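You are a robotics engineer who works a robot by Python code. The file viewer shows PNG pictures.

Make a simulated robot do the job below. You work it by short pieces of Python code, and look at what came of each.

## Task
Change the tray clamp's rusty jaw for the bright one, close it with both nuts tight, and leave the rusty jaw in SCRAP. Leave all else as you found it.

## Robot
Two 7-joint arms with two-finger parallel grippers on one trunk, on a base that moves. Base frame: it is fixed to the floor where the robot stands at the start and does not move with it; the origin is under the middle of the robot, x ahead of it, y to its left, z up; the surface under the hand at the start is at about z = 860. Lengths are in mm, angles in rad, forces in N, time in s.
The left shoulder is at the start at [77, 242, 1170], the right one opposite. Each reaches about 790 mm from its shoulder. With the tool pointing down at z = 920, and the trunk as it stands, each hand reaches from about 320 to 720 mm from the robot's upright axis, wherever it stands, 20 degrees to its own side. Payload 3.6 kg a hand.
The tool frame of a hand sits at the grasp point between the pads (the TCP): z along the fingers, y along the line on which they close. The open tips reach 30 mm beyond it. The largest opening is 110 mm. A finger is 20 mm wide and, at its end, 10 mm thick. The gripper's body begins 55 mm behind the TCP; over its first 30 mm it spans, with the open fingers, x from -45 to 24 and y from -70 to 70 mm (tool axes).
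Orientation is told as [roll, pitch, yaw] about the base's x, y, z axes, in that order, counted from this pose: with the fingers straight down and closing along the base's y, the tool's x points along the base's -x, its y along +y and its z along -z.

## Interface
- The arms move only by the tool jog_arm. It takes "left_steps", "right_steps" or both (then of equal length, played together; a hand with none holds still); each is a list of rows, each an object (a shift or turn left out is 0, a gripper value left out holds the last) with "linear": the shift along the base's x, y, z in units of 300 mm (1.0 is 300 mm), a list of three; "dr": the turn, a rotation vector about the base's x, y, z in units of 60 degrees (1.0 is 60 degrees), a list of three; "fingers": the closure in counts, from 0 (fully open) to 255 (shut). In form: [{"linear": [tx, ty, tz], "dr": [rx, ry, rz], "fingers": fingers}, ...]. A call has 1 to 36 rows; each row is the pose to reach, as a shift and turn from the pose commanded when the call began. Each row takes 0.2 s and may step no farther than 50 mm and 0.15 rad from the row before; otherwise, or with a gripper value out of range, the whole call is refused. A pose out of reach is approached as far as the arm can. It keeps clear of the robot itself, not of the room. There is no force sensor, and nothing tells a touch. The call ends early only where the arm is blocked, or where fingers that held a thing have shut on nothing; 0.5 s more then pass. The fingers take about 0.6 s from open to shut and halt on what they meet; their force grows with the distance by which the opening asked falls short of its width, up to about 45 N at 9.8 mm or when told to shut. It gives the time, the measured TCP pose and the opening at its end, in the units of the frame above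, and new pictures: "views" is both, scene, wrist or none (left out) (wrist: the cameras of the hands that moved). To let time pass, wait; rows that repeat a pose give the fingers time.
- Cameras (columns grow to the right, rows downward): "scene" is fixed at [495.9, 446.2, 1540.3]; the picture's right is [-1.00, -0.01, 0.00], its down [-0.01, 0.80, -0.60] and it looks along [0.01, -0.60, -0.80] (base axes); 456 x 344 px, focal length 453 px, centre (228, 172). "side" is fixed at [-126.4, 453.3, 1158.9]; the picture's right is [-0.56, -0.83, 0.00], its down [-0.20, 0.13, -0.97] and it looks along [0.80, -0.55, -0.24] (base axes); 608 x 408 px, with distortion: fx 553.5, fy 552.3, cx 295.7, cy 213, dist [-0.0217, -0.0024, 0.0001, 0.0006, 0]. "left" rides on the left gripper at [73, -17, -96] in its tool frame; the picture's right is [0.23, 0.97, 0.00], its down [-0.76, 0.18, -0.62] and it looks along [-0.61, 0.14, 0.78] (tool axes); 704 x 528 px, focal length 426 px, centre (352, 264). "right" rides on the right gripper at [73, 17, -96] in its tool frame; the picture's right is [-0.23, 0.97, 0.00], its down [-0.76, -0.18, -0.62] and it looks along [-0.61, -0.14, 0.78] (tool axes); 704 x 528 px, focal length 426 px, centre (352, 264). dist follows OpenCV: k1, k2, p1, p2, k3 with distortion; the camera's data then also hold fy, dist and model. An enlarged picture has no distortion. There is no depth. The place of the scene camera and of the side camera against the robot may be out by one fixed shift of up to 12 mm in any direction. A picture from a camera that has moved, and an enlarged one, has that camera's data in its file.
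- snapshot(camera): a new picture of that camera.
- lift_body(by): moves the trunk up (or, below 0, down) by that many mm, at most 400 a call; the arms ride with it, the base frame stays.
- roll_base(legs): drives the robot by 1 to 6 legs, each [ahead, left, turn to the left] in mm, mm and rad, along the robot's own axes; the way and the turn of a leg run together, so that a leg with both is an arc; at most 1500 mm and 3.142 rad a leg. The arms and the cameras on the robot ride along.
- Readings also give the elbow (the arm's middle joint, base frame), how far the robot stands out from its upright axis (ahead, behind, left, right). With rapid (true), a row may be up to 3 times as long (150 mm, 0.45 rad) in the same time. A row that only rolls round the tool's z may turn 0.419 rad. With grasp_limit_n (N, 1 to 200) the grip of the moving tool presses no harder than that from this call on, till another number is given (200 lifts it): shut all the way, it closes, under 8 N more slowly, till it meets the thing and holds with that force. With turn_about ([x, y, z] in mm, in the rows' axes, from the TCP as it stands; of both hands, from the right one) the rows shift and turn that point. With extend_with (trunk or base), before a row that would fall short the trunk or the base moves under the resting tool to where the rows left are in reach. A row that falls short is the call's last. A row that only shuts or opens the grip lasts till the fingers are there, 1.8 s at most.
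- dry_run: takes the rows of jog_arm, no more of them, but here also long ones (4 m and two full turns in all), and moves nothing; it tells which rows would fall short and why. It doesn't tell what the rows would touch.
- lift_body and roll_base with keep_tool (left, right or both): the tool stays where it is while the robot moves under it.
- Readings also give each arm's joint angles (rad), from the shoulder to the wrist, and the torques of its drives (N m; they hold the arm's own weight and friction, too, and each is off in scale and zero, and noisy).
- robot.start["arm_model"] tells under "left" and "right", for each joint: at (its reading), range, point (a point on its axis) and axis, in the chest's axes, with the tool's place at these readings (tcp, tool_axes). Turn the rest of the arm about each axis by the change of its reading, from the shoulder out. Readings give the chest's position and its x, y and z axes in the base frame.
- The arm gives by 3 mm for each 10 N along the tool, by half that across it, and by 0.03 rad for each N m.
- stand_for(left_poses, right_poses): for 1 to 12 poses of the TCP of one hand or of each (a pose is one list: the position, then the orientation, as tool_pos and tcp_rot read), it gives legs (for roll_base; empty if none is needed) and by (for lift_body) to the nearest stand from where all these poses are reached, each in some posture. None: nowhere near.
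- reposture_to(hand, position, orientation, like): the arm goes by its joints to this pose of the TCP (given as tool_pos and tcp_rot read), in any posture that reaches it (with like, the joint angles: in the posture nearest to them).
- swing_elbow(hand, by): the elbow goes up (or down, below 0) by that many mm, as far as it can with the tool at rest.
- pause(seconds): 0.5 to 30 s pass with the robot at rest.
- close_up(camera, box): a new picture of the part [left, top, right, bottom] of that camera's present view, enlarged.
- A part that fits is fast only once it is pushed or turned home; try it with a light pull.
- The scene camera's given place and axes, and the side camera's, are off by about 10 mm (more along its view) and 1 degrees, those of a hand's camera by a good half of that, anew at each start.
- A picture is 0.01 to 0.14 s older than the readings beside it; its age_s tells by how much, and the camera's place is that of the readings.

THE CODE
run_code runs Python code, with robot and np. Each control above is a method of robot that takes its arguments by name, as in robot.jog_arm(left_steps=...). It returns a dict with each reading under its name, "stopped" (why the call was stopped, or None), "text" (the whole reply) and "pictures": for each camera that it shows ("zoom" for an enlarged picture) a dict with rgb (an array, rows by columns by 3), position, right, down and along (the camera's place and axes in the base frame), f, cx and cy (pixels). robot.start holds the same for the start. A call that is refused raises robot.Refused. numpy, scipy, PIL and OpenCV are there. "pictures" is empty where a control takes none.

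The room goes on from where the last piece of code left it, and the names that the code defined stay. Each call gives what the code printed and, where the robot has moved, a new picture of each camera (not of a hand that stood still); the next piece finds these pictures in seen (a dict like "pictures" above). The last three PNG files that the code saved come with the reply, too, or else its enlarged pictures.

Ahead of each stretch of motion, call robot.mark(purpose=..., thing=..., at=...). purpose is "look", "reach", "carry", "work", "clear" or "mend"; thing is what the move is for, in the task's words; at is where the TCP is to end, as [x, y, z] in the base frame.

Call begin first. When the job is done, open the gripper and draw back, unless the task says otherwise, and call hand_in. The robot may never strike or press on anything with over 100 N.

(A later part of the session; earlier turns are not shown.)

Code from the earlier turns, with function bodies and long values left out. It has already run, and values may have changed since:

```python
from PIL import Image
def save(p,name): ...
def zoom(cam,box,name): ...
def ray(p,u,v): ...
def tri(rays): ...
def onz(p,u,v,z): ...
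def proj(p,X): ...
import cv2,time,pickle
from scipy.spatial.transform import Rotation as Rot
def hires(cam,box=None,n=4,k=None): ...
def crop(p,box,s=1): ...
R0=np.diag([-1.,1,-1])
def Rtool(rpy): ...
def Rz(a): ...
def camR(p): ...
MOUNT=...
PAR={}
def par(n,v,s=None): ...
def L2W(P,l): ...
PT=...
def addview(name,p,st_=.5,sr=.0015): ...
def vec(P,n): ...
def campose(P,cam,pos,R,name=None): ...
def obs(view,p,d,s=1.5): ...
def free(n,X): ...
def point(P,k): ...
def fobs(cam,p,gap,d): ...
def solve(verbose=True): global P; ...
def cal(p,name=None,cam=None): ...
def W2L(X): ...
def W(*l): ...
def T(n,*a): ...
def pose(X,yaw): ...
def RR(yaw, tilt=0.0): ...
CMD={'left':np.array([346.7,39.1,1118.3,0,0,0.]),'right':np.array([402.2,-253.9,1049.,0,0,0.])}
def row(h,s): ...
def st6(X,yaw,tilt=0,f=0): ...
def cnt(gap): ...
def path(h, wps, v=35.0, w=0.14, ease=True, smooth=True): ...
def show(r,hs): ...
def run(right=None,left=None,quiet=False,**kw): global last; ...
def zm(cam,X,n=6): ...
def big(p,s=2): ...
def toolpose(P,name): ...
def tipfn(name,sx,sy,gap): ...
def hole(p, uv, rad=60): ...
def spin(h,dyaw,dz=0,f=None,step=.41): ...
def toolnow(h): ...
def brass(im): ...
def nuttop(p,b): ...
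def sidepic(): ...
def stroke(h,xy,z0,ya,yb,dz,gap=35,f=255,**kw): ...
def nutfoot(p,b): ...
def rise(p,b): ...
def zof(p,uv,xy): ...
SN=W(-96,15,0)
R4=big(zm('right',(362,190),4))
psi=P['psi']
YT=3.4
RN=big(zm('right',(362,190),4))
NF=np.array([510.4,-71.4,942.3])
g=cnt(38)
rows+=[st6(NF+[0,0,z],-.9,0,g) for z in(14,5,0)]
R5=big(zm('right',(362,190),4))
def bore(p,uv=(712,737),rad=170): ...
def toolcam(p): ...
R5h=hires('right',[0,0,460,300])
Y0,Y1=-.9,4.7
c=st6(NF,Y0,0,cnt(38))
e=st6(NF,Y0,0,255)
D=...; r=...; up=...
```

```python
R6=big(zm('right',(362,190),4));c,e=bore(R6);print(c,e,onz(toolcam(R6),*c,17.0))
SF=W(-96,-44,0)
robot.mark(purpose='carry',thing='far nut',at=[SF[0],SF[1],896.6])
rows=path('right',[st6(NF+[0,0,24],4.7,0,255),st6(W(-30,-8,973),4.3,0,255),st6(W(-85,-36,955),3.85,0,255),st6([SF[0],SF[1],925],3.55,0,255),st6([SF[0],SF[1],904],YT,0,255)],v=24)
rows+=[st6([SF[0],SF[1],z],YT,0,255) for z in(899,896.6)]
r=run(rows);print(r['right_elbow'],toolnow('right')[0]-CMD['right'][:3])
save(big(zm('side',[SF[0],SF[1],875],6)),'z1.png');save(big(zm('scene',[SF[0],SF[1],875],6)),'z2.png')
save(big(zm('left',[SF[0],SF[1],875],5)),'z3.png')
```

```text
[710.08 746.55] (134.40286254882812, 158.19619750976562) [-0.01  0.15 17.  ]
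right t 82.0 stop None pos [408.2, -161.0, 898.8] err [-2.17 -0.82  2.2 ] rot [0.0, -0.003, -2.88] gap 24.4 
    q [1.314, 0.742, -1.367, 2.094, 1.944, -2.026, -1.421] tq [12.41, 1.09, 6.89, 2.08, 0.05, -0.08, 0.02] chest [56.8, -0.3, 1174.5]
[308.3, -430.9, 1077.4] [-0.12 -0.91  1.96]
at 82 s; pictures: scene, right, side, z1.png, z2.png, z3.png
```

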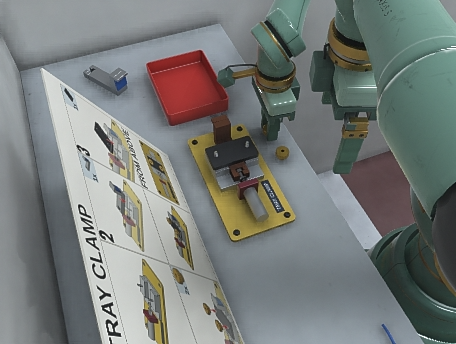

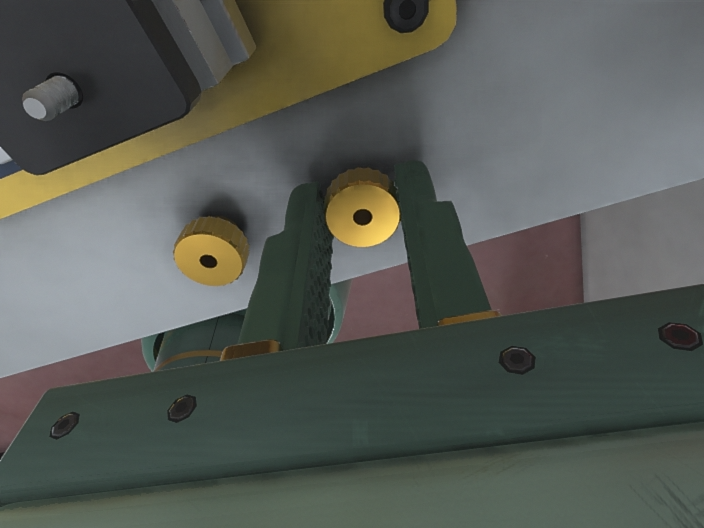

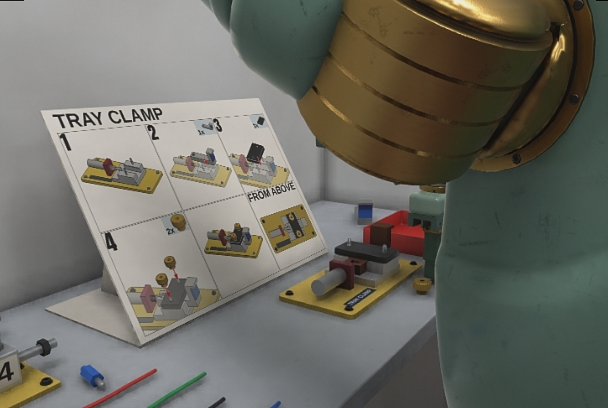

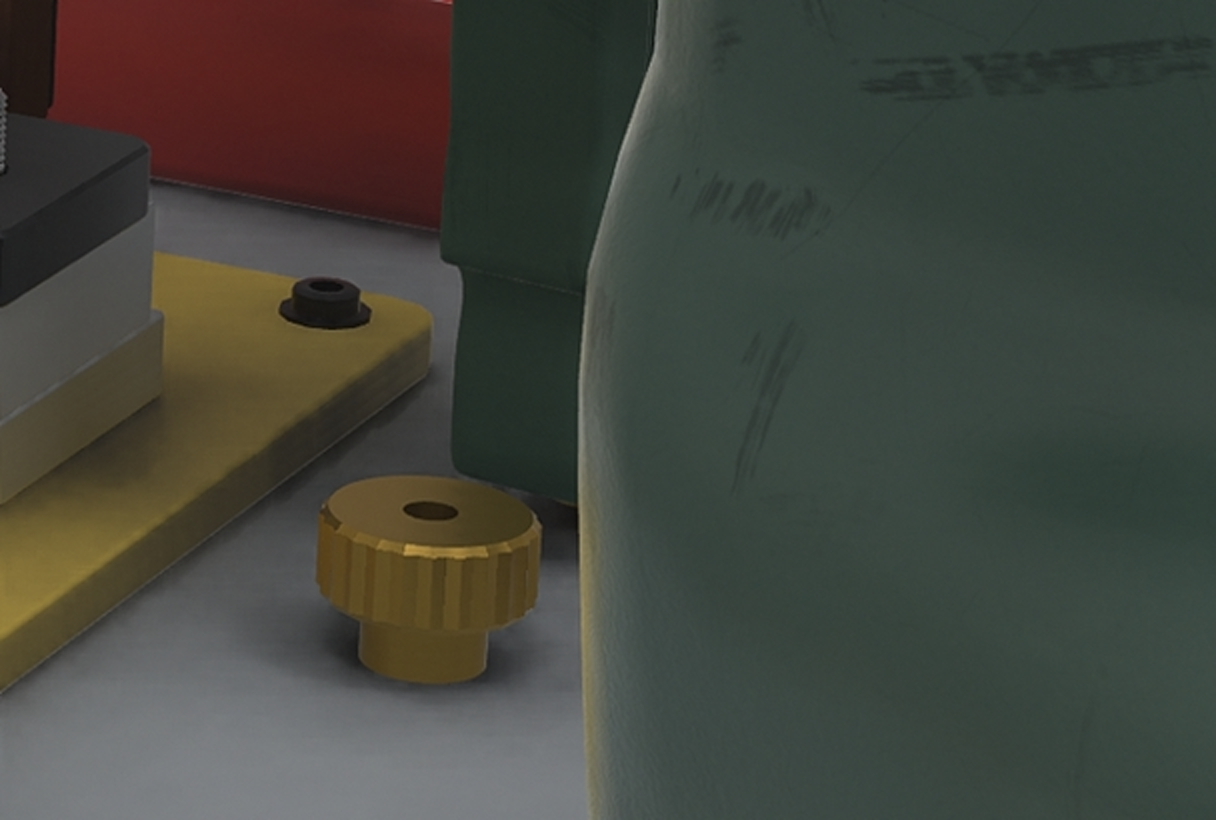

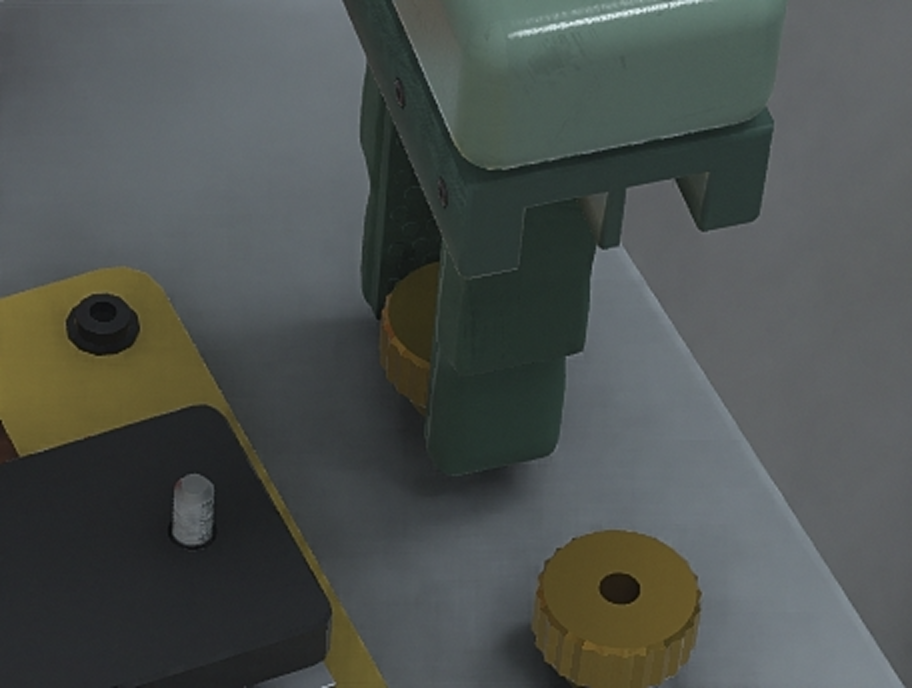

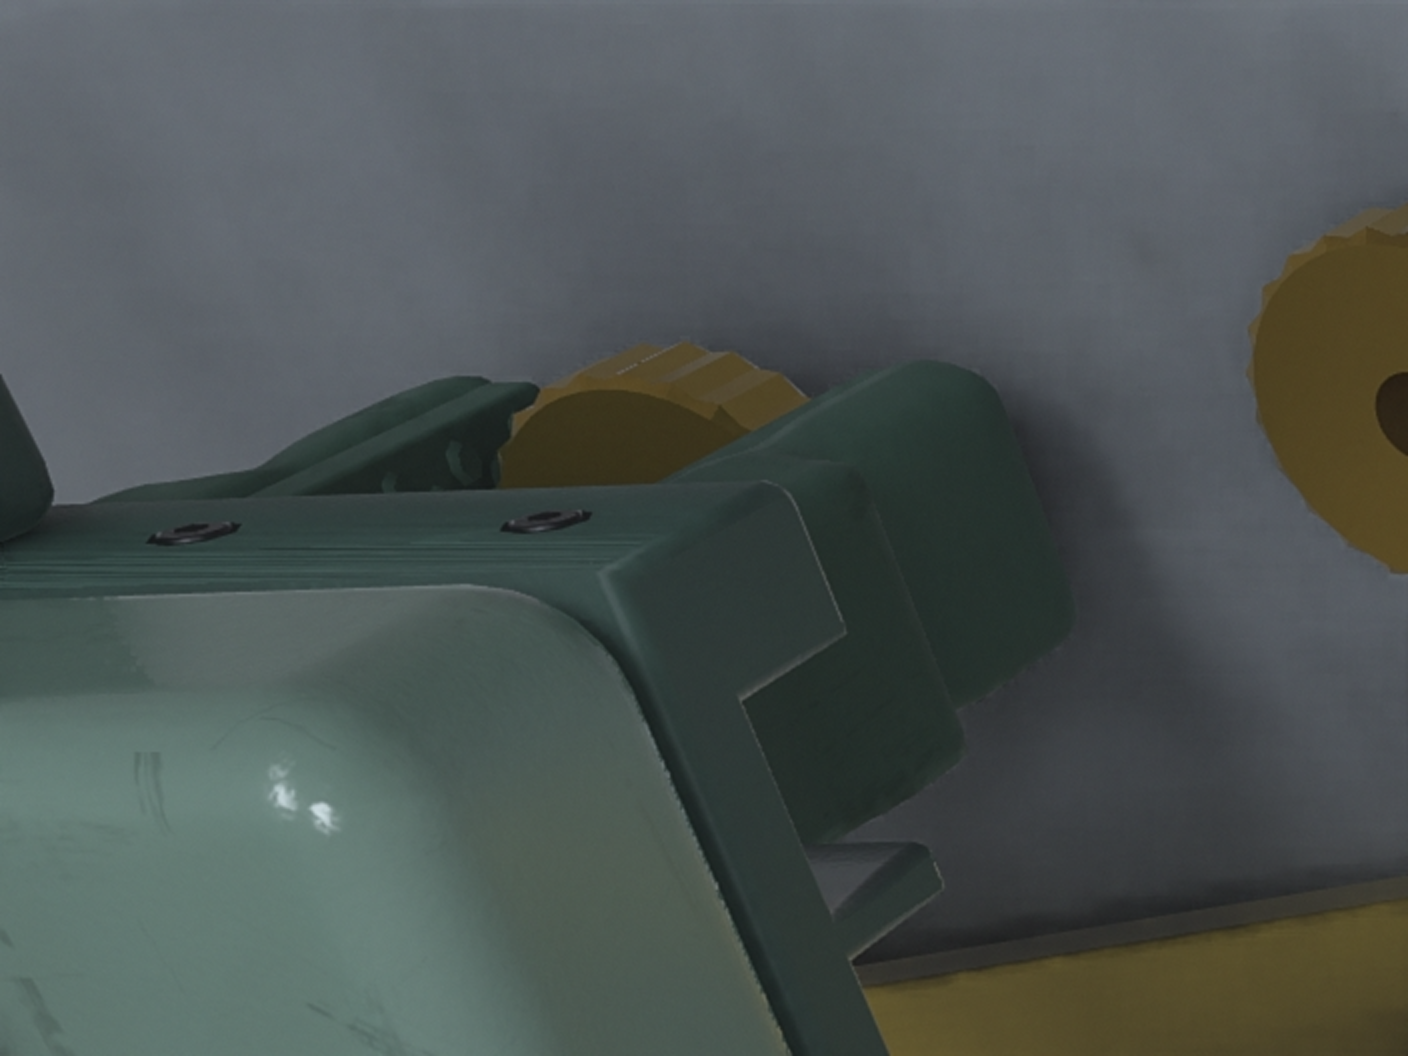

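```python
addview('right5',R5h,.5);par('zt',917.5)
PT['tN']=lambda P:(-P['hn'],0,P['zt']);PT['tF']=lambda P:(P['hn'],0,P['zt'])
obs('right5',R5h,dict(nutF=(1463.7,866.7),tN=(759,787),sNR=(835.5,1109.5),sFR=(1540,1136),gNL=(633,368),gFL=(1615,418),bFL=(1631,52)))
obs('side0',D,dict(tN=(722.5,478)),2)
sd=solve();psi=P['psi']
r5=cal(R5h,'right5')
for uv in[(590,505),(690,903),(1638,550),(1615,760),(625,454),(1600,502),(740,937),(1370,962)]: print(W2L(onz(r5,*uv,906)))
YJ=psi+np.pi/2;TJ=.42;YC=psi-np.pi/2
robot.mark(purpose='clear',thing='far nut',at=[SF[0],SF[1],895.8])
r=run([st6([SF[0],SF[1],895.8],YT,0,255),st6([SF[0],SF[1],895.8],YT,0,cnt(38))])
RF=big(zm('right',(362,190),4));c,e=bore(RF);print(c,e,onz(toolcam(RF),*c,17.0),toolnow('right')[0])
rr=path('right',[st6([SF[0],SF[1],925],YT,0,cnt(38)),st6(W(-80,-75,975),3.0,.1,cnt(42)),st6(W(0,-135,985),YJ,TJ,cnt(46))],v=24)
ll=[CMD['left'].copy()]*3+path('left',[st6(W(-8,20,1010),YC+.15,0,cnt(102)),st6(W(0,0,970),YC,0,cnt(100))],v=30)
print(len(rr),len(ll),robot.dry_run(right_steps=[row('right',x) for x in rr])['text'],robot.dry_run(left_steps=[row('left',x) for x in ll])['text'])
robot.mark(purpose='reach',thing='cover plate',at=W(0,0,928).tolist())
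r=run(rr,ll)
for h in('left','right'): print(h,toolnow(h)[0]-CMD[h][:3],r[h+'_elbow'])
```

```text
res side0 f2a [-3.1 -0.6]
  fres right 1 1 [-2.5  0.7]
  fres right 1 -1 [ 1.6 -0.6]
  fres right -1 -1 [ 1.6 -0.3]
  fres right 1 1 [-3.   0.6]
cost 48.05805124800345 161
{'scenet0': (13.7, 3.4), 'scener0': (0.004, 0.0044), 'scenet1': (-4.3, 3.5), 'scener1': (0.0002, 0.0043), 'scenet2': (14.2, 2.3), 'scener2': (0.0046, 0.0026), 'sidet0': (3.0, 2.3), 'sider0': (-0.0038, 0.0026), 'sidet1': (-3.3, 2.1), 'sider1': (-0.0109, 0.0028), 'sidet2': (2.1, 2.5), 'sider2': (0.001, 0.0021), 'leftt0': (4.8, 0.6), 'leftr0': (0.0031, 0.0039), 'leftt1': (-0.3, 0.7), 'leftr1': (-0.0022, 0.0036), 'leftt2': (-3.9, 0.5), 'leftr2': (-0.0052, 0.0022), 'rightt0': (-2.8, 0.3), 'rightr0': (-0.001, 0.0022), 'rightt1': (2.8, 0.4), 'rightr1': (-0.0019, 0.0019), 'rightt2': (-3.2, 0.5), 'rightr2': (0.003, 0.0017), 'x0': (482.9, 0.3), 'y0': (-83.0, 0.3), 'psi': (0.3875, 0.0021), 'hn': (29.8, 0.1), 'zn': (924.8, 0.6), 'sb': (46.6, 0.2), 'sb2': (46.8, 0.2), 'aL': (137.8, 0.4), 'aR': (-74.5, 0.3), 'zs': (872.1, 0.6), 'lb1': (-47.0, 0.3), 'lb2': (-32.4, 0.3), 'la1': (57.7, 0.4), 'la2': (128.7, 0.4), 'zp': (868.8, 0.7), 'bb': (41.2, 0.1), 'baL': (52.7, 0.2), 'baR': (-32.1, 0.3), 'zb': (879.8, 0.6), 'fw': (9.6, 0.1), 'fz': (29.6, 0.4), 'gb': (41.5, 0.1), 'ga': (27.5, 0.1), 'zg': (895.9, 0.6), 'zt': (917.0, 0.6)}
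[-43.25  19.46 906.  ]
[-43.21 -19.62 906.  ]
[ 43.45  20.07 906.  ]
[ 44.03   0.35 906.  ]
[-39.4   23.85 906.  ]
[ 39.78  23.96 906.  ]
[-39.15 -23.39 906.  ]
[ 22.62 -23.23 906.  ]
right t 82.7 stop None pos [409.8, -159.9, 896.9] err [-0.57  0.28  1.1 ] rot [0.0, -0.006, -2.887] gap 38.6 
    q [1.312, 0.738, -1.37, 2.093, 1.941, -2.025, -1.41] tq [12.12, 1.3, 6.46, 2.43, -0.04, -0.01, -0.12] chest [56.7, -0.3, 1174.5]
[709.11 713.97] (134.08619689941406, 156.90480041503906) [ 1.5   0.44 17.  ] [ 408.64 -160.46  898.42]
13 13 every row is in reach left hand would fall short: row 11, 12, 13 (row 11: the arm would meet the other arm; short by 18.0 mm and 0.105 rad; another posture of the arm reaches the last pose; with extend_with the robot looks for a place from which the rows are in reach)
right t 86.5 stop None pos [532.6, -209.7, 985.9] err [-1.35 -1.76  0.9 ] rot [-0.001, -0.425, 1.959] gap 44.4 
    q [1.606, 0.775, -1.412, 1.464, 2.45, -1.822, -0.709] tq [14.88, 0.38, 7.42, 0.82, 0.32, 0.24, 0.04] chest [56.8, -0.4, 1174.9]
left t 86.5 stop None pos [483.2, -83.3, 971.3] err [ 0.27 -0.35  1.3 ] rot [-0.002, -0.001, -1.184] gap 101.0 
    q [1.679, -0.073, -1.534, 1.26, 2.14, -1.939, 0.778] tq [14.64, -0.74, 5.59, 1.2, 0.05, -0.05, 0.09] chest [56.8, -0.4, 1174.9]
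left [-2.18 -0.29  1.28] [387.3, 189.5, 1156.7]
right [-2.21 -1.76  0.58] [318.9, -441.4, 1142.8]
at 86 s; pictures: scene, right, left, side, 247_zoom.png
```

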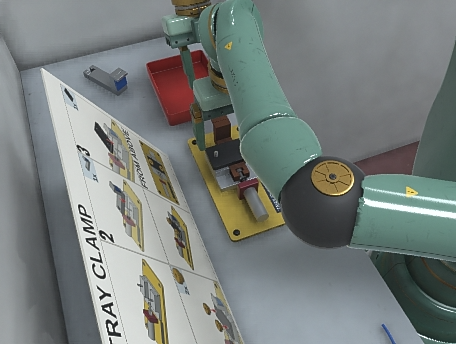

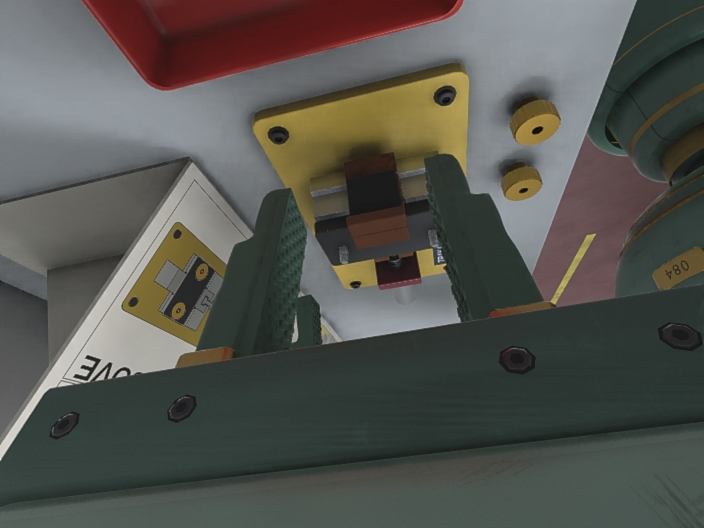

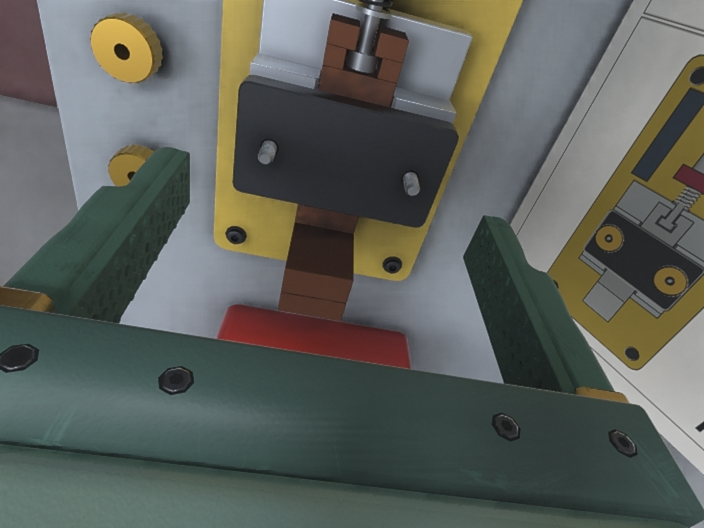

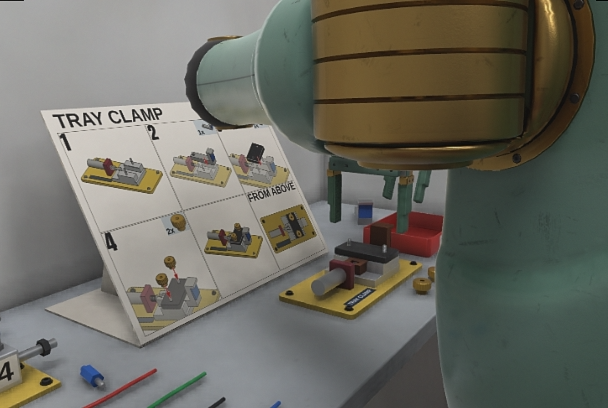

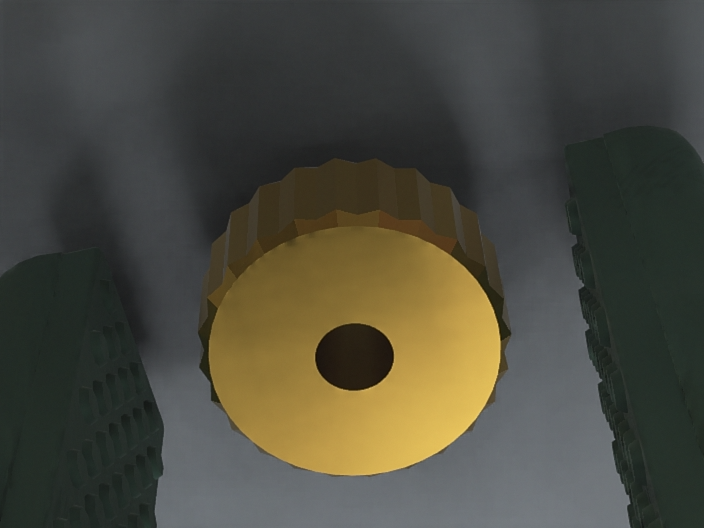

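```python
L7=hires('left',[80,0,520,330]);save(L7,'z1.png')
R7=hires('right',[240,60,580,310]);save(R7,'z2.png')
def pred(p,ks,name=None): print({k:np.round(proj(cal(p,name),point(P,k)),1).tolist() for k in ks})
pred(L7,['tN','tF','sNR','sFR','gNL','gFL','bFL']);pred(R7,['tN','tF','sNR','sFR','sFL','bFR'])
```

```text
{'tN': [762.0, 650.9], 'tF': [1348.1, 778.2], 'sNR': [633.3, 961.0], 'sFR': [1261.7, 1080.5], 'gNL': [707.0, 267.6], 'gFL': [1520.5, 468.7], 'bFL': [1583.0, 169.8]}
{'tN': [774.8, 750.3], 'tF': [412.2, 817.4], 'sNR': [815.4, 166.0], 'sFR': [144.9, 323.1], 'sFL': [458.4, 911.9], 'bFR': [276.4, 535.7]}
at 86 s; pictures: z1.png, z2.png
```

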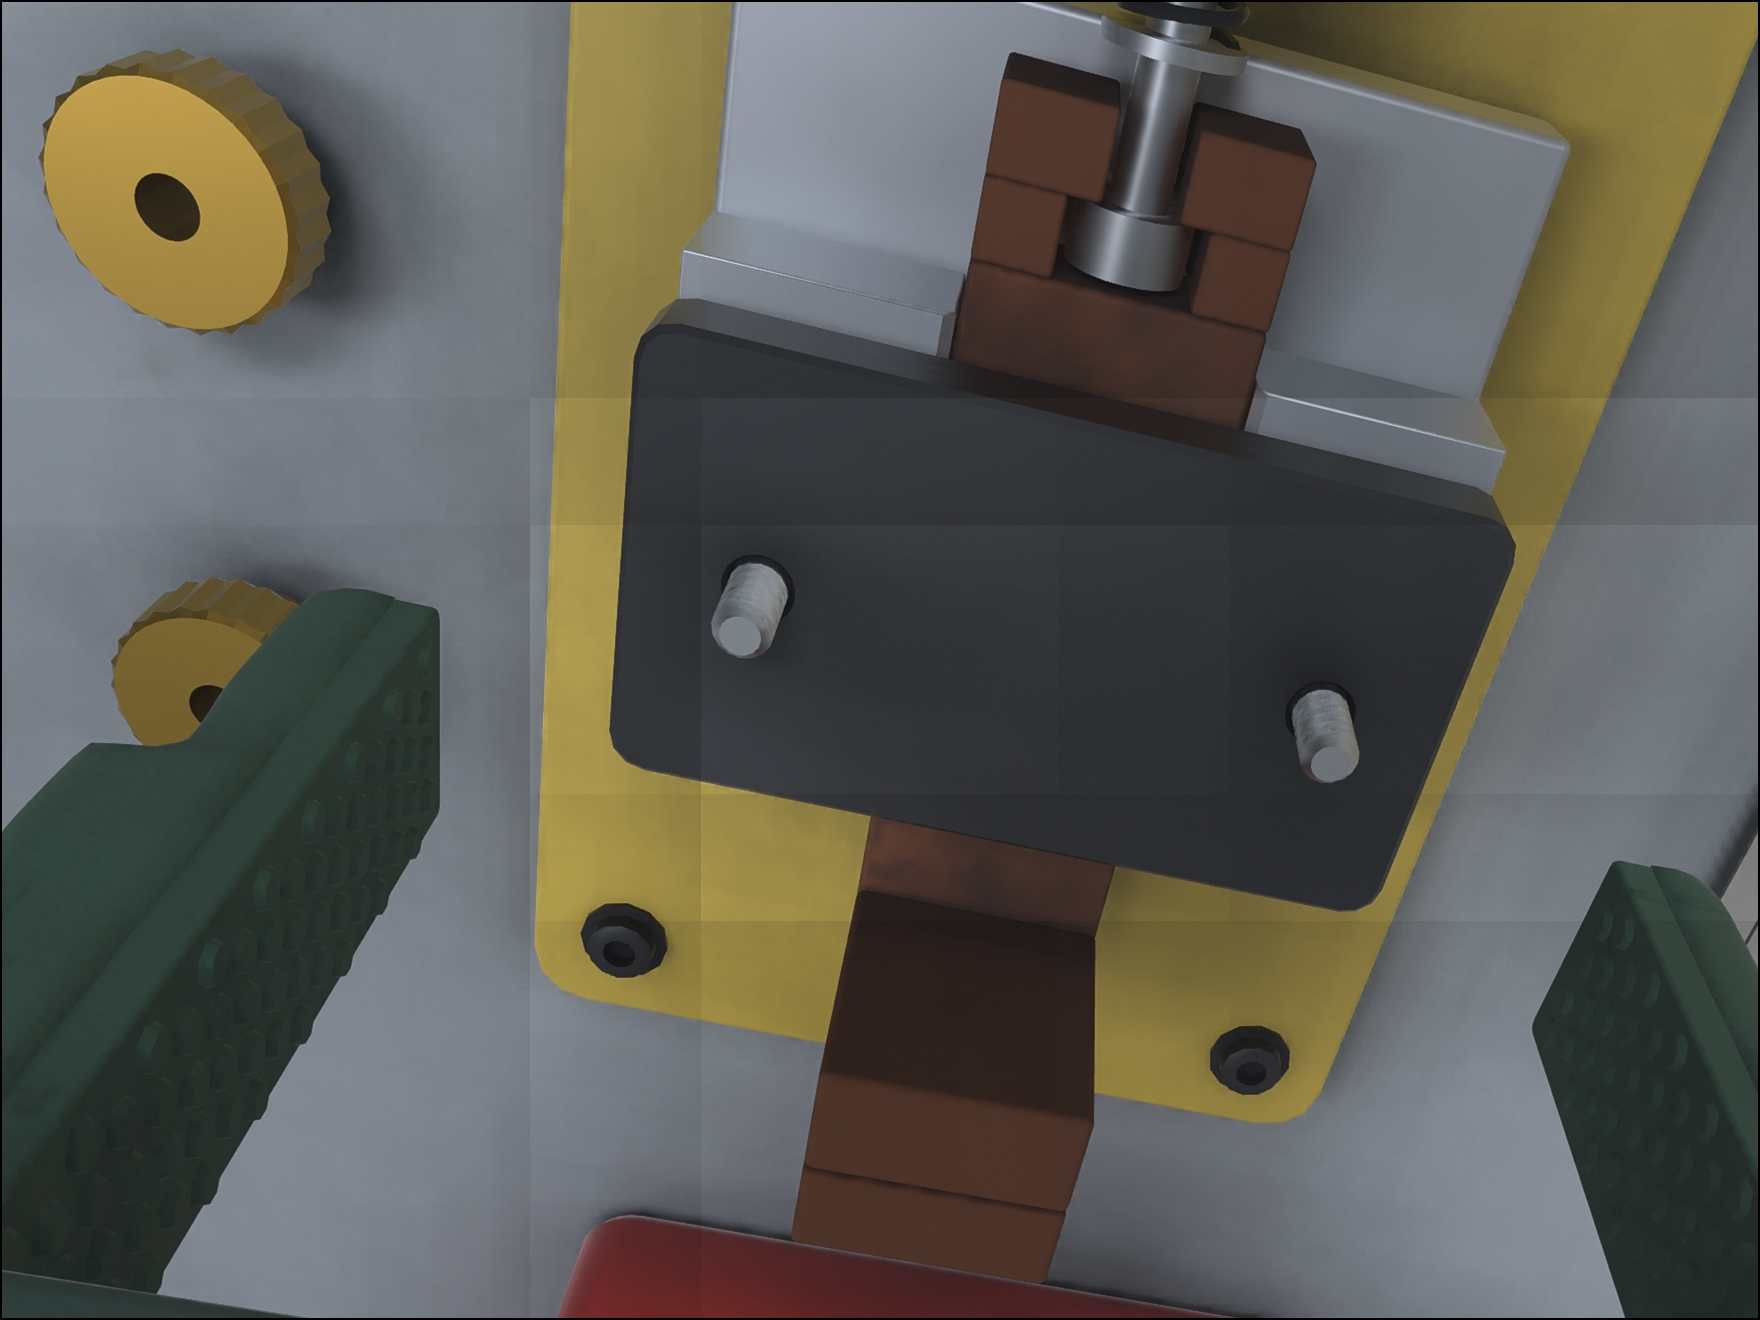

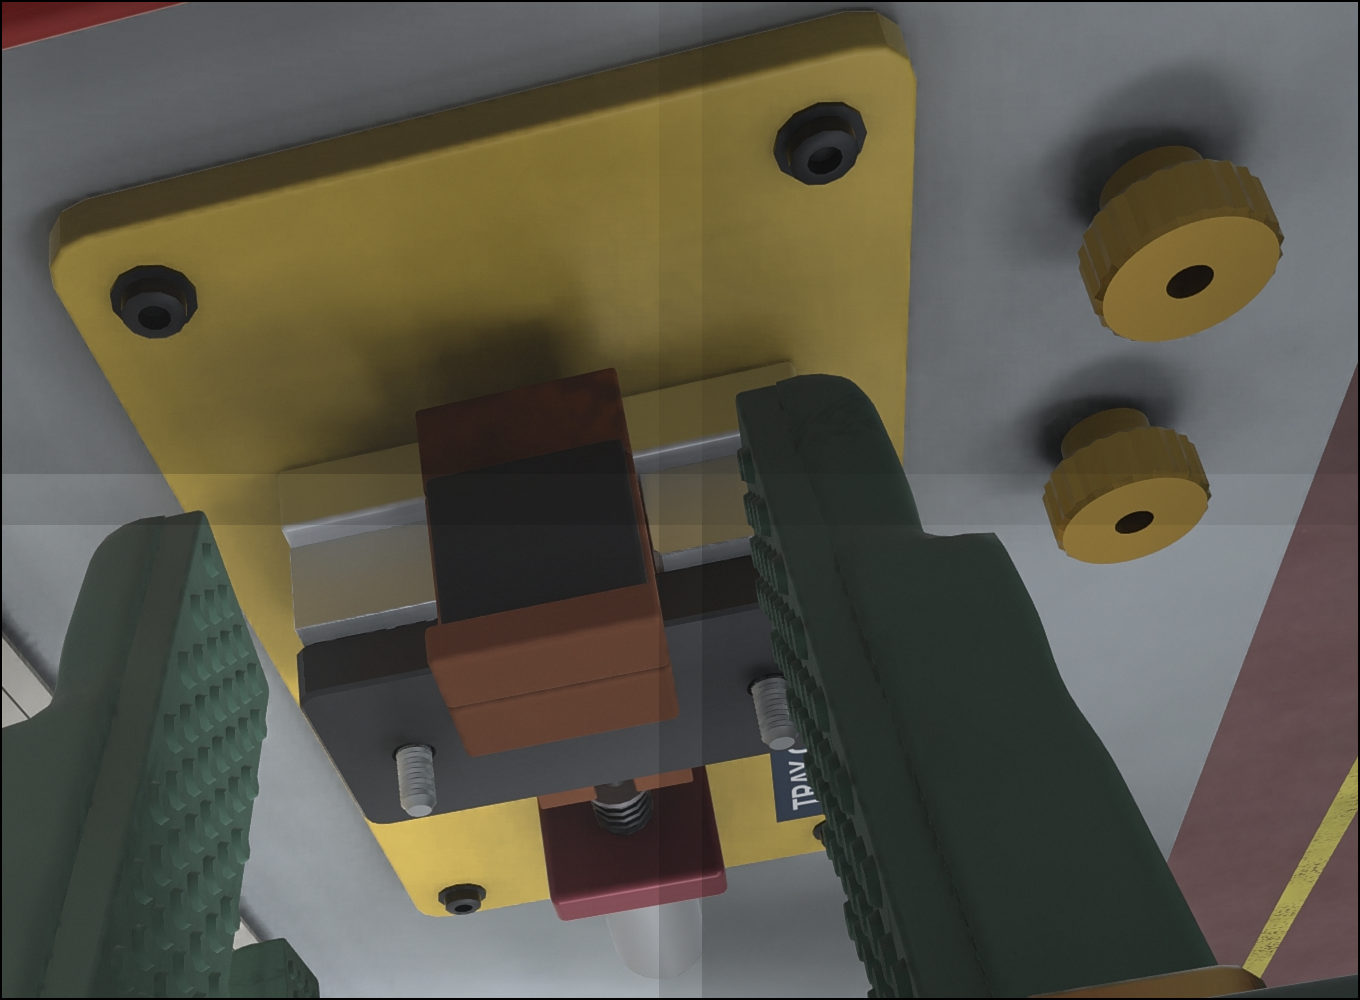

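```python
for n in PAR:
    if n[:5] in('right','left0') and '_t' in n: PAR[n][2]=.8
addview('left7',L7,.9);addview('right7',R7,.9)
free('nN',[SN[0],SN[1],880]);free('nF',[SF[0],SF[1],880])
obs('left7',L7,dict(tN=(740,635.5),tF=(1331,764.5),sNR=(618.5,954),sFR=(1251,1073.5),gNL=(684,251),gFL=(1505,452),bFL=(1568,153),nN=(167.5,207)))
obs('right7',R7,dict(tN=(782,743),tF=(420,810),sNR=(825,159.5),sFR=(154.5,317.5),sFL=(463.5,906),bFR=(283,531),nF=(1190,281.5),nN=(1134.5,522)))
obs('right5',R5h,dict(nN=(141.5,422.5)))
fobs('left',L7,100.2,{(1,-1):(440,608),(-1,-1):(441,812),(1,1):(1617,860),(-1,1):(1531,1028)})
PT['nF']=lambda P:W2Lp(P,[P['nF_0'],P['nF_1'],P['nN_2']]);del PAR['nF_2']
def W2Lp(P,X): return Rz(-P['psi'])@(np.array(X)-[P['x0'],P['y0'],0])
sd=solve();psi=P['psi']
def rep(name,cmd):
    o,Rt=toolpose(P,name);Rc=RR(cmd[3],cmd[4])@R0
    print(name,'tool',o,'local',W2L(o),'true-cmd',o-cmd[:3],'rot err',np.round(Rot.from_matrix(Rt@Rc.T).as_rotvec(),4).tolist());return o-cmd[:3]
eL=rep('left7',CMD['left']);eR=rep('right7',CMD['right'])
print(point(P,'nN'),point(P,'nF'),SN,SF)
D7=big(zm('side',W(0,0,925),4));q=cal(D7);im=D7['rgb'].copy()
for sx in(1,-1):
  for sy in(1,-1):
    u,v=proj(q,tipfn('left7',sx,sy,100.2)(P));cv2.circle(im,(int(u),int(v)),3,(255,0,255),1)
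Image.fromarray(im).save('z1.png')
```

```text
res side0 f2a [-3.1 -0.5]
  fres right 1 1 [-2.4  0.7]
  fres right 1 -1 [ 1.6 -0.6]
  fres right -1 -1 [ 1.6 -0.3]
  fres right 1 1 [-2.9  0.6]
cost 54.270546293595515 198
{'scenet0': (13.9, 3.4), 'scener0': (0.0045, 0.0044), 'scenet1': (-4.0, 3.5), 'scener1': (0.0004, 0.0042), 'scenet2': (15.2, 2.1), 'scener2': (0.0044, 0.0024), 'sidet0': (3.1, 2.2), 'sider0': (-0.0038, 0.0025), 'sidet1': (-3.2, 2.1), 'sider1': (-0.0106, 0.0027), 'sidet2': (2.9, 2.3), 'sider2': (0.0007, 0.002), 'leftt0': (5.1, 0.4), 'leftr0': (0.0043, 0.0024), 'leftt1': (-0.1, 0.5), 'leftr1': (-0.0041, 0.0024), 'leftt2': (-3.3, 0.5), 'leftr2': (-0.0054, 0.0016), 'rightt0': (-2.8, 0.3), 'rightr0': (-0.0021, 0.0017), 'rightt1': (2.6, 0.4), 'rightr1': (-0.0019, 0.0017), 'rightt2': (-3.1, 0.4), 'rightr2': (0.0031, 0.0015), 'x0': (482.5, 0.4), 'y0': (-82.9, 0.3), 'psi': (0.3877, 0.0018), 'hn': (29.7, 0.1), 'zn': (925.0, 0.6), 'sb': (46.6, 0.1), 'sb2': (46.7, 0.2), 'aL': (137.6, 0.4), 'aR': (-74.5, 0.2), 'zs': (872.3, 0.6), 'lb1': (-46.9, 0.3), 'lb2': (-32.4, 0.2), 'la1': (57.6, 0.3), 'la2': (128.5, 0.4), 'zp': (869.0, 0.7), 'bb': (41.2, 0.1), 'baL': (52.6, 0.2), 'baR': (-32.1, 0.2), 'zb': (880.0, 0.6), 'fw': (9.6, 0.1), 'fz': (29.7, 0.4), 'gb': (41.4, 0.1), 'ga': (27.5, 0.1), 'zg': (896.0, 0.6), 'zt': (917.0, 0.6)}
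left7 tool [482.59 -83.24 971.5 ] local [ -0.03  -0.34 971.5 ] true-cmd [-0.35 -0.28  1.5 ] rot err [-0.0036, 0.0004, 0.0016]
right7 tool [ 532.45 -209.25  986.32] local [  -1.5  -135.85  986.32] true-cmd [-1.5  -1.3   1.32] rot err [0.0033, 0.0, -0.0023]
[ 387.71 -105.7   879.37] [ 409.95 -159.47  879.37] [ 387.97 -105.51    0.  ] [ 410.37 -160.18    0.  ]
at 86 s; pictures: z1.png
```

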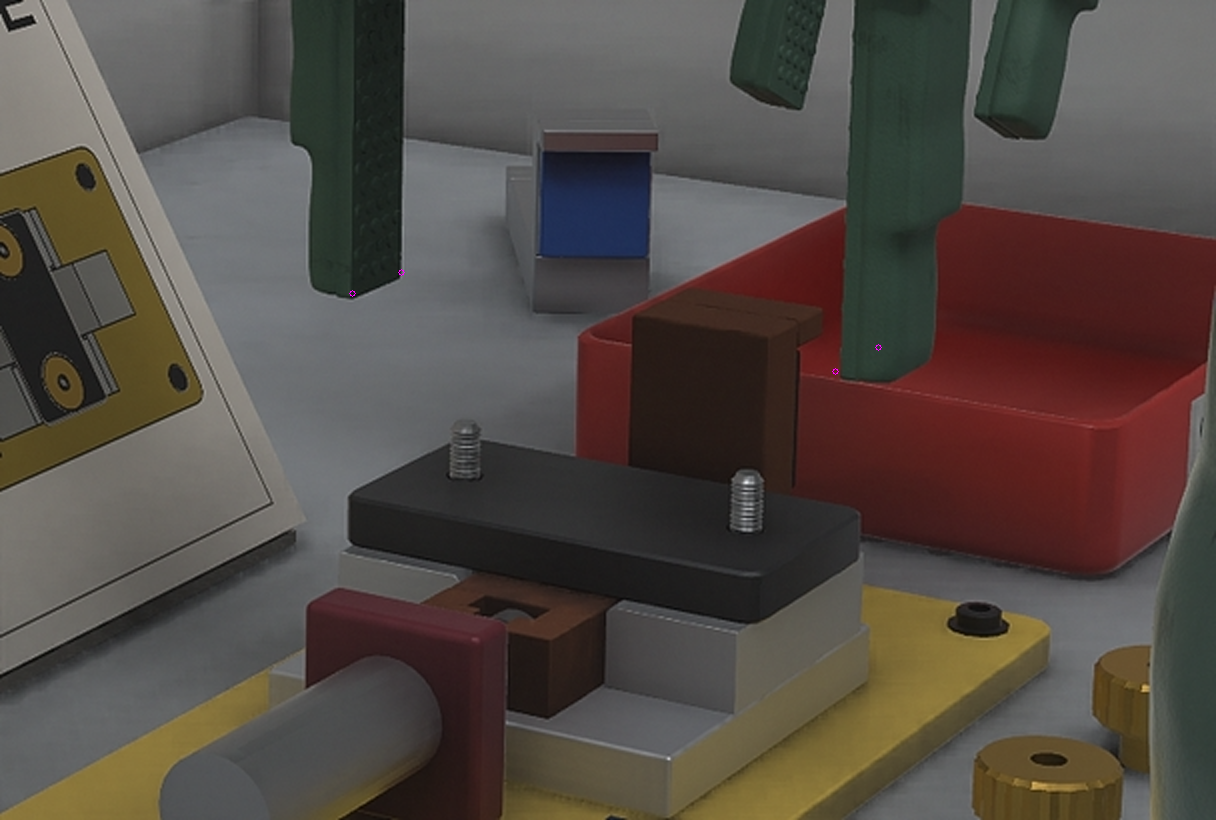

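```python
YC=psi-np.pi/2;YJ=psi+np.pi/2
CC=W(0.1,0.1,926.2);CC[:2]-=eL[:2]
robot.mark(purpose='reach',thing='cover plate',at=CC.tolist())
r=run(left=path('left',[st6(CC,YC,0,cnt(97))],v=16)+[st6(CC,YC,0,255)])
L8=hires('left',[200,20,540,310]);save(L8,'z1.png');pred(L8,['tN','tF','sNR','sFR','gNL','gFL','bFL','bNL'])
D8=sidepic();save(D8,'z2.png')
```

```text
left t 88.3 stop None pos [482.3, -83.1, 926.6] err [-0.59 -0.6   0.4 ] rot [-0.002, 0.0, -1.184] gap 87.6 
    q [1.592, -0.075, -1.562, 1.246, 2.03, -1.873, 0.737] tq [13.93, -0.41, 5.74, 1.3, -0.02, 0.04, 0.01] chest [56.8, -0.4, 1174.9]
{'tN': [156.5, 821.8], 'tF': [902.1, 966.3], 'sNR': [55.1, 1093.9], 'sFR': [791.2, 1219.9], 'gNL': [84.1, 336.9], 'gFL': [1118.0, 574.9], 'bFL': [1197.7, 202.2], 'bNL': [156.5, -72.1]}
at 88 s; pictures: scene, left, side, z1.png, z2.png
```

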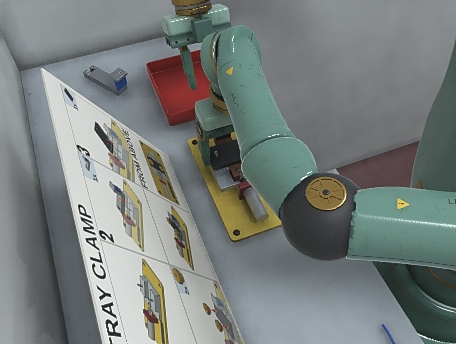

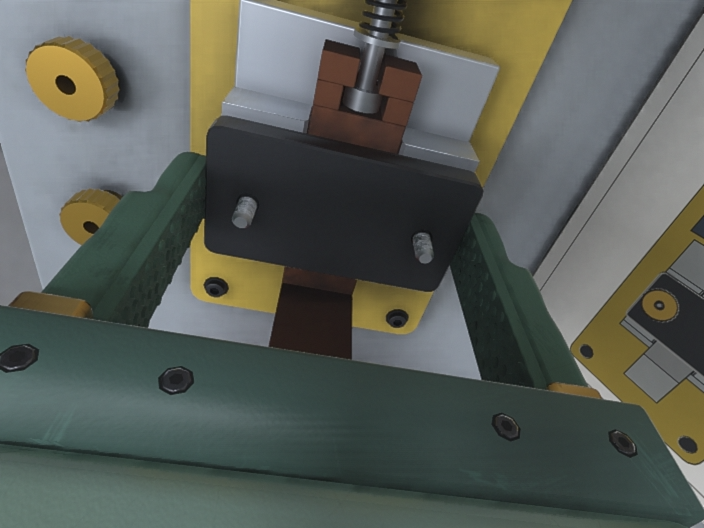

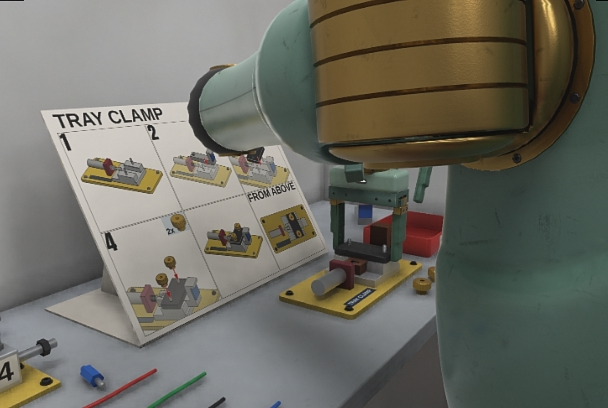

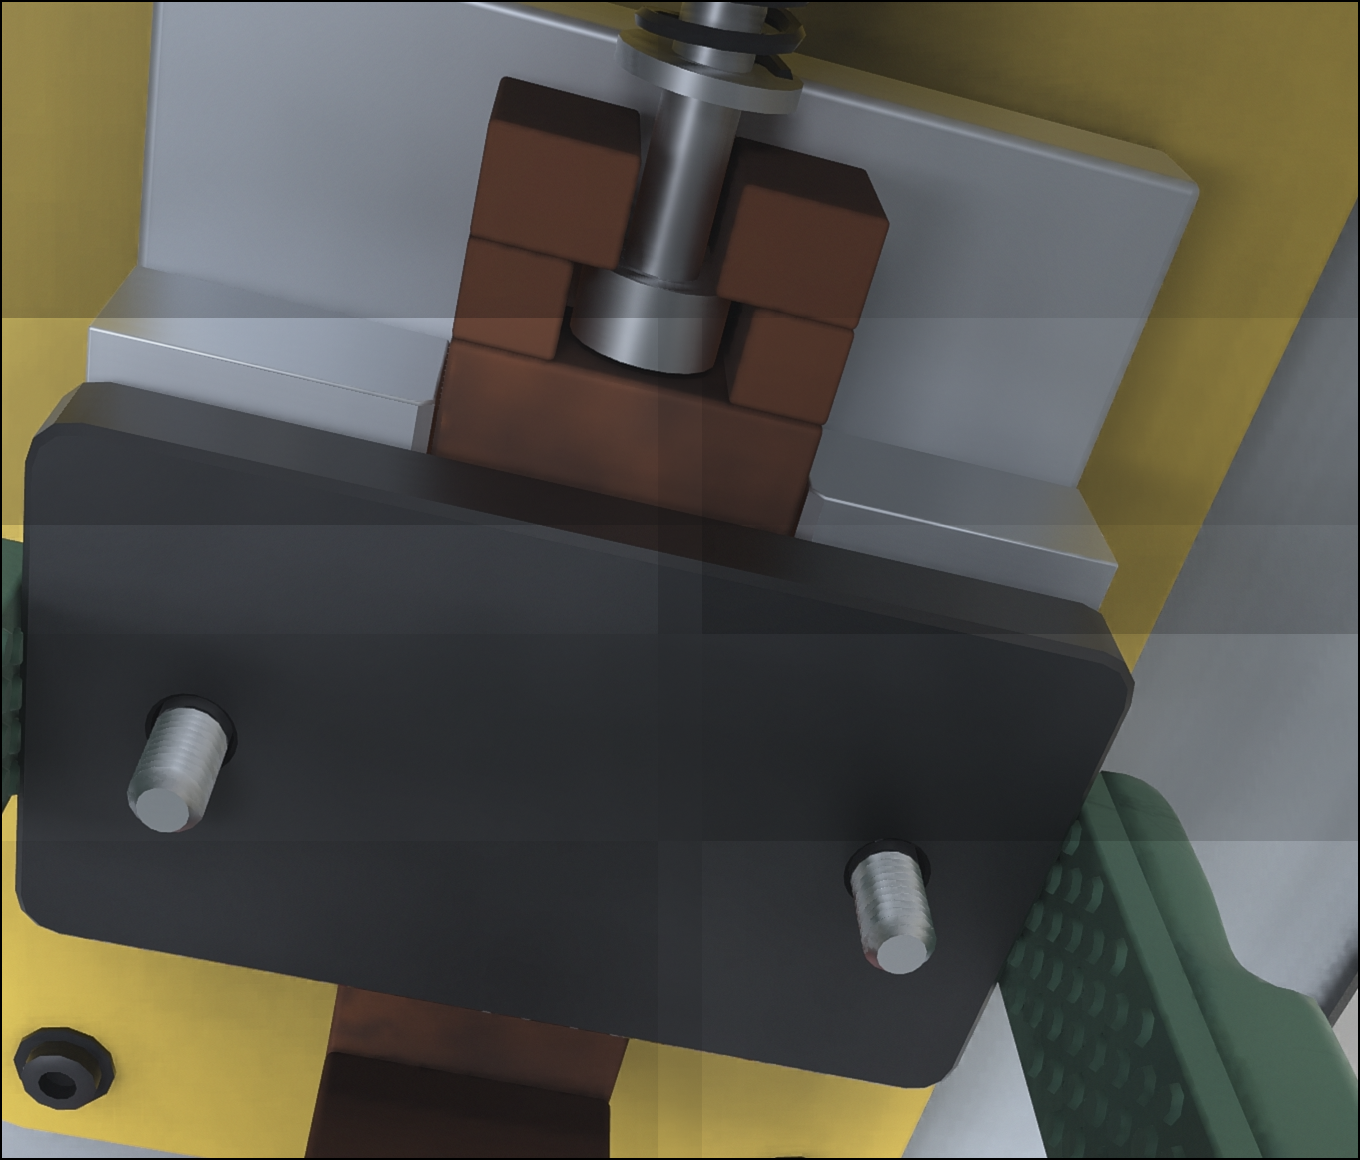

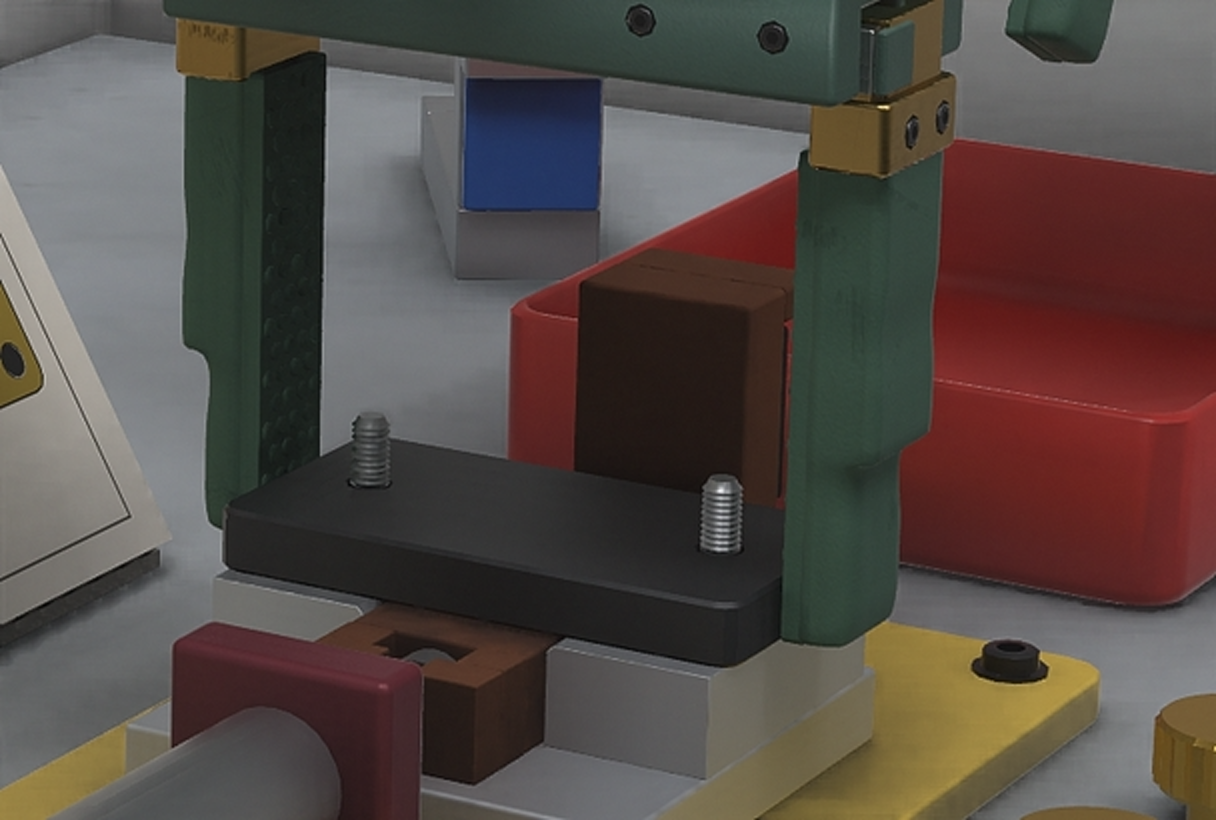

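```python
addview('left8',L8,.9)
obs('left8',L8,dict(tN=(162,809.5),tF=(902,954),sNR=(57.5,1085),gNL=(90,328),gFL=(1118,566),bFL=(1196,196)))
def simcam(h,s):
    Rt=RR(s[3],s[4])@R0;o,R=campose(P,h,*MOUNT[h]);R=Rt@R
    return dict(position=s[:3]+Rt@o,right=R[:,0],down=R[:,1],along=R[:,2],f=426.5,cx=352,cy=264)
for A,Z in[(50,1045),(40,1045),(40,1060),(30,1045)]:
    q=simcam('left',st6(W(10,A,Z),YC));print(A,Z,[proj(q,W(*x)).round().tolist() for x in[(0,55,896),(0,37,896),(0,37,915),(0,27,896),(10,A+24,Z-30)]])
HOLD=W(10,38,1055)
robot.mark(purpose='carry',thing='cover plate',at=HOLD.tolist())
c=CMD['left'].copy()
rows=[c+[0,0,z,0,0,0] for z in(3,9,17,27)]
sv=CMD['left'].copy();CMD['left']=rows[-1];rows+=path('left',[st6(CC+[0,0,50],YC,0,255),st6(HOLD,YC,0,255)],v=26);CMD['left']=sv
r=run(left=rows)
L9=hires('left',[180,0,540,310]);save(L9,'z1.png');pred(L9,['gNL','gFL','bFL','bNL'])
D9=sidepic();save(D9,'z2.png')
C9=big(zm('scene',W(0,-5,905),4),3);save(C9,'z3.png')
```

```text
50 1045 [[329.0, 87.0], [323.0, 118.0], [321.0, 131.0], [320.0, 135.0], [354.0, 144.0]]
40 1045 [[333.0, 68.0], [326.0, 101.0], [324.0, 113.0], [323.0, 118.0], [354.0, 144.0]]
40 1060 [[334.0, 62.0], [328.0, 93.0], [326.0, 104.0], [325.0, 110.0], [354.0, 144.0]]
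30 1045 [[336.0, 49.0], [330.0, 83.0], [328.0, 94.0], [326.0, 101.0], [354.0, 144.0]]
left t 90.5 stop None pos [475.9, -45.7, 1054.2] err [-1.48 -1.75 -0.8 ] rot [-0.002, 0.0, -1.184] gap 87.6 
    q [1.866, 0.052, -1.508, 1.4, 2.379, -2.044, 0.857] tq [15.32, 1.85, 6.08, -0.31, 0.08, -0.11, 0.03] chest [56.7, -0.5, 1174.9]
{'gNL': [313.8, 377.0], 'gFL': [852.4, 505.2], 'bFL': [890.9, 309.1], 'bNL': [352.0, 171.8]}
at 91 s; pictures: scene, left, side, z1.png, z2.png, z3.png
```

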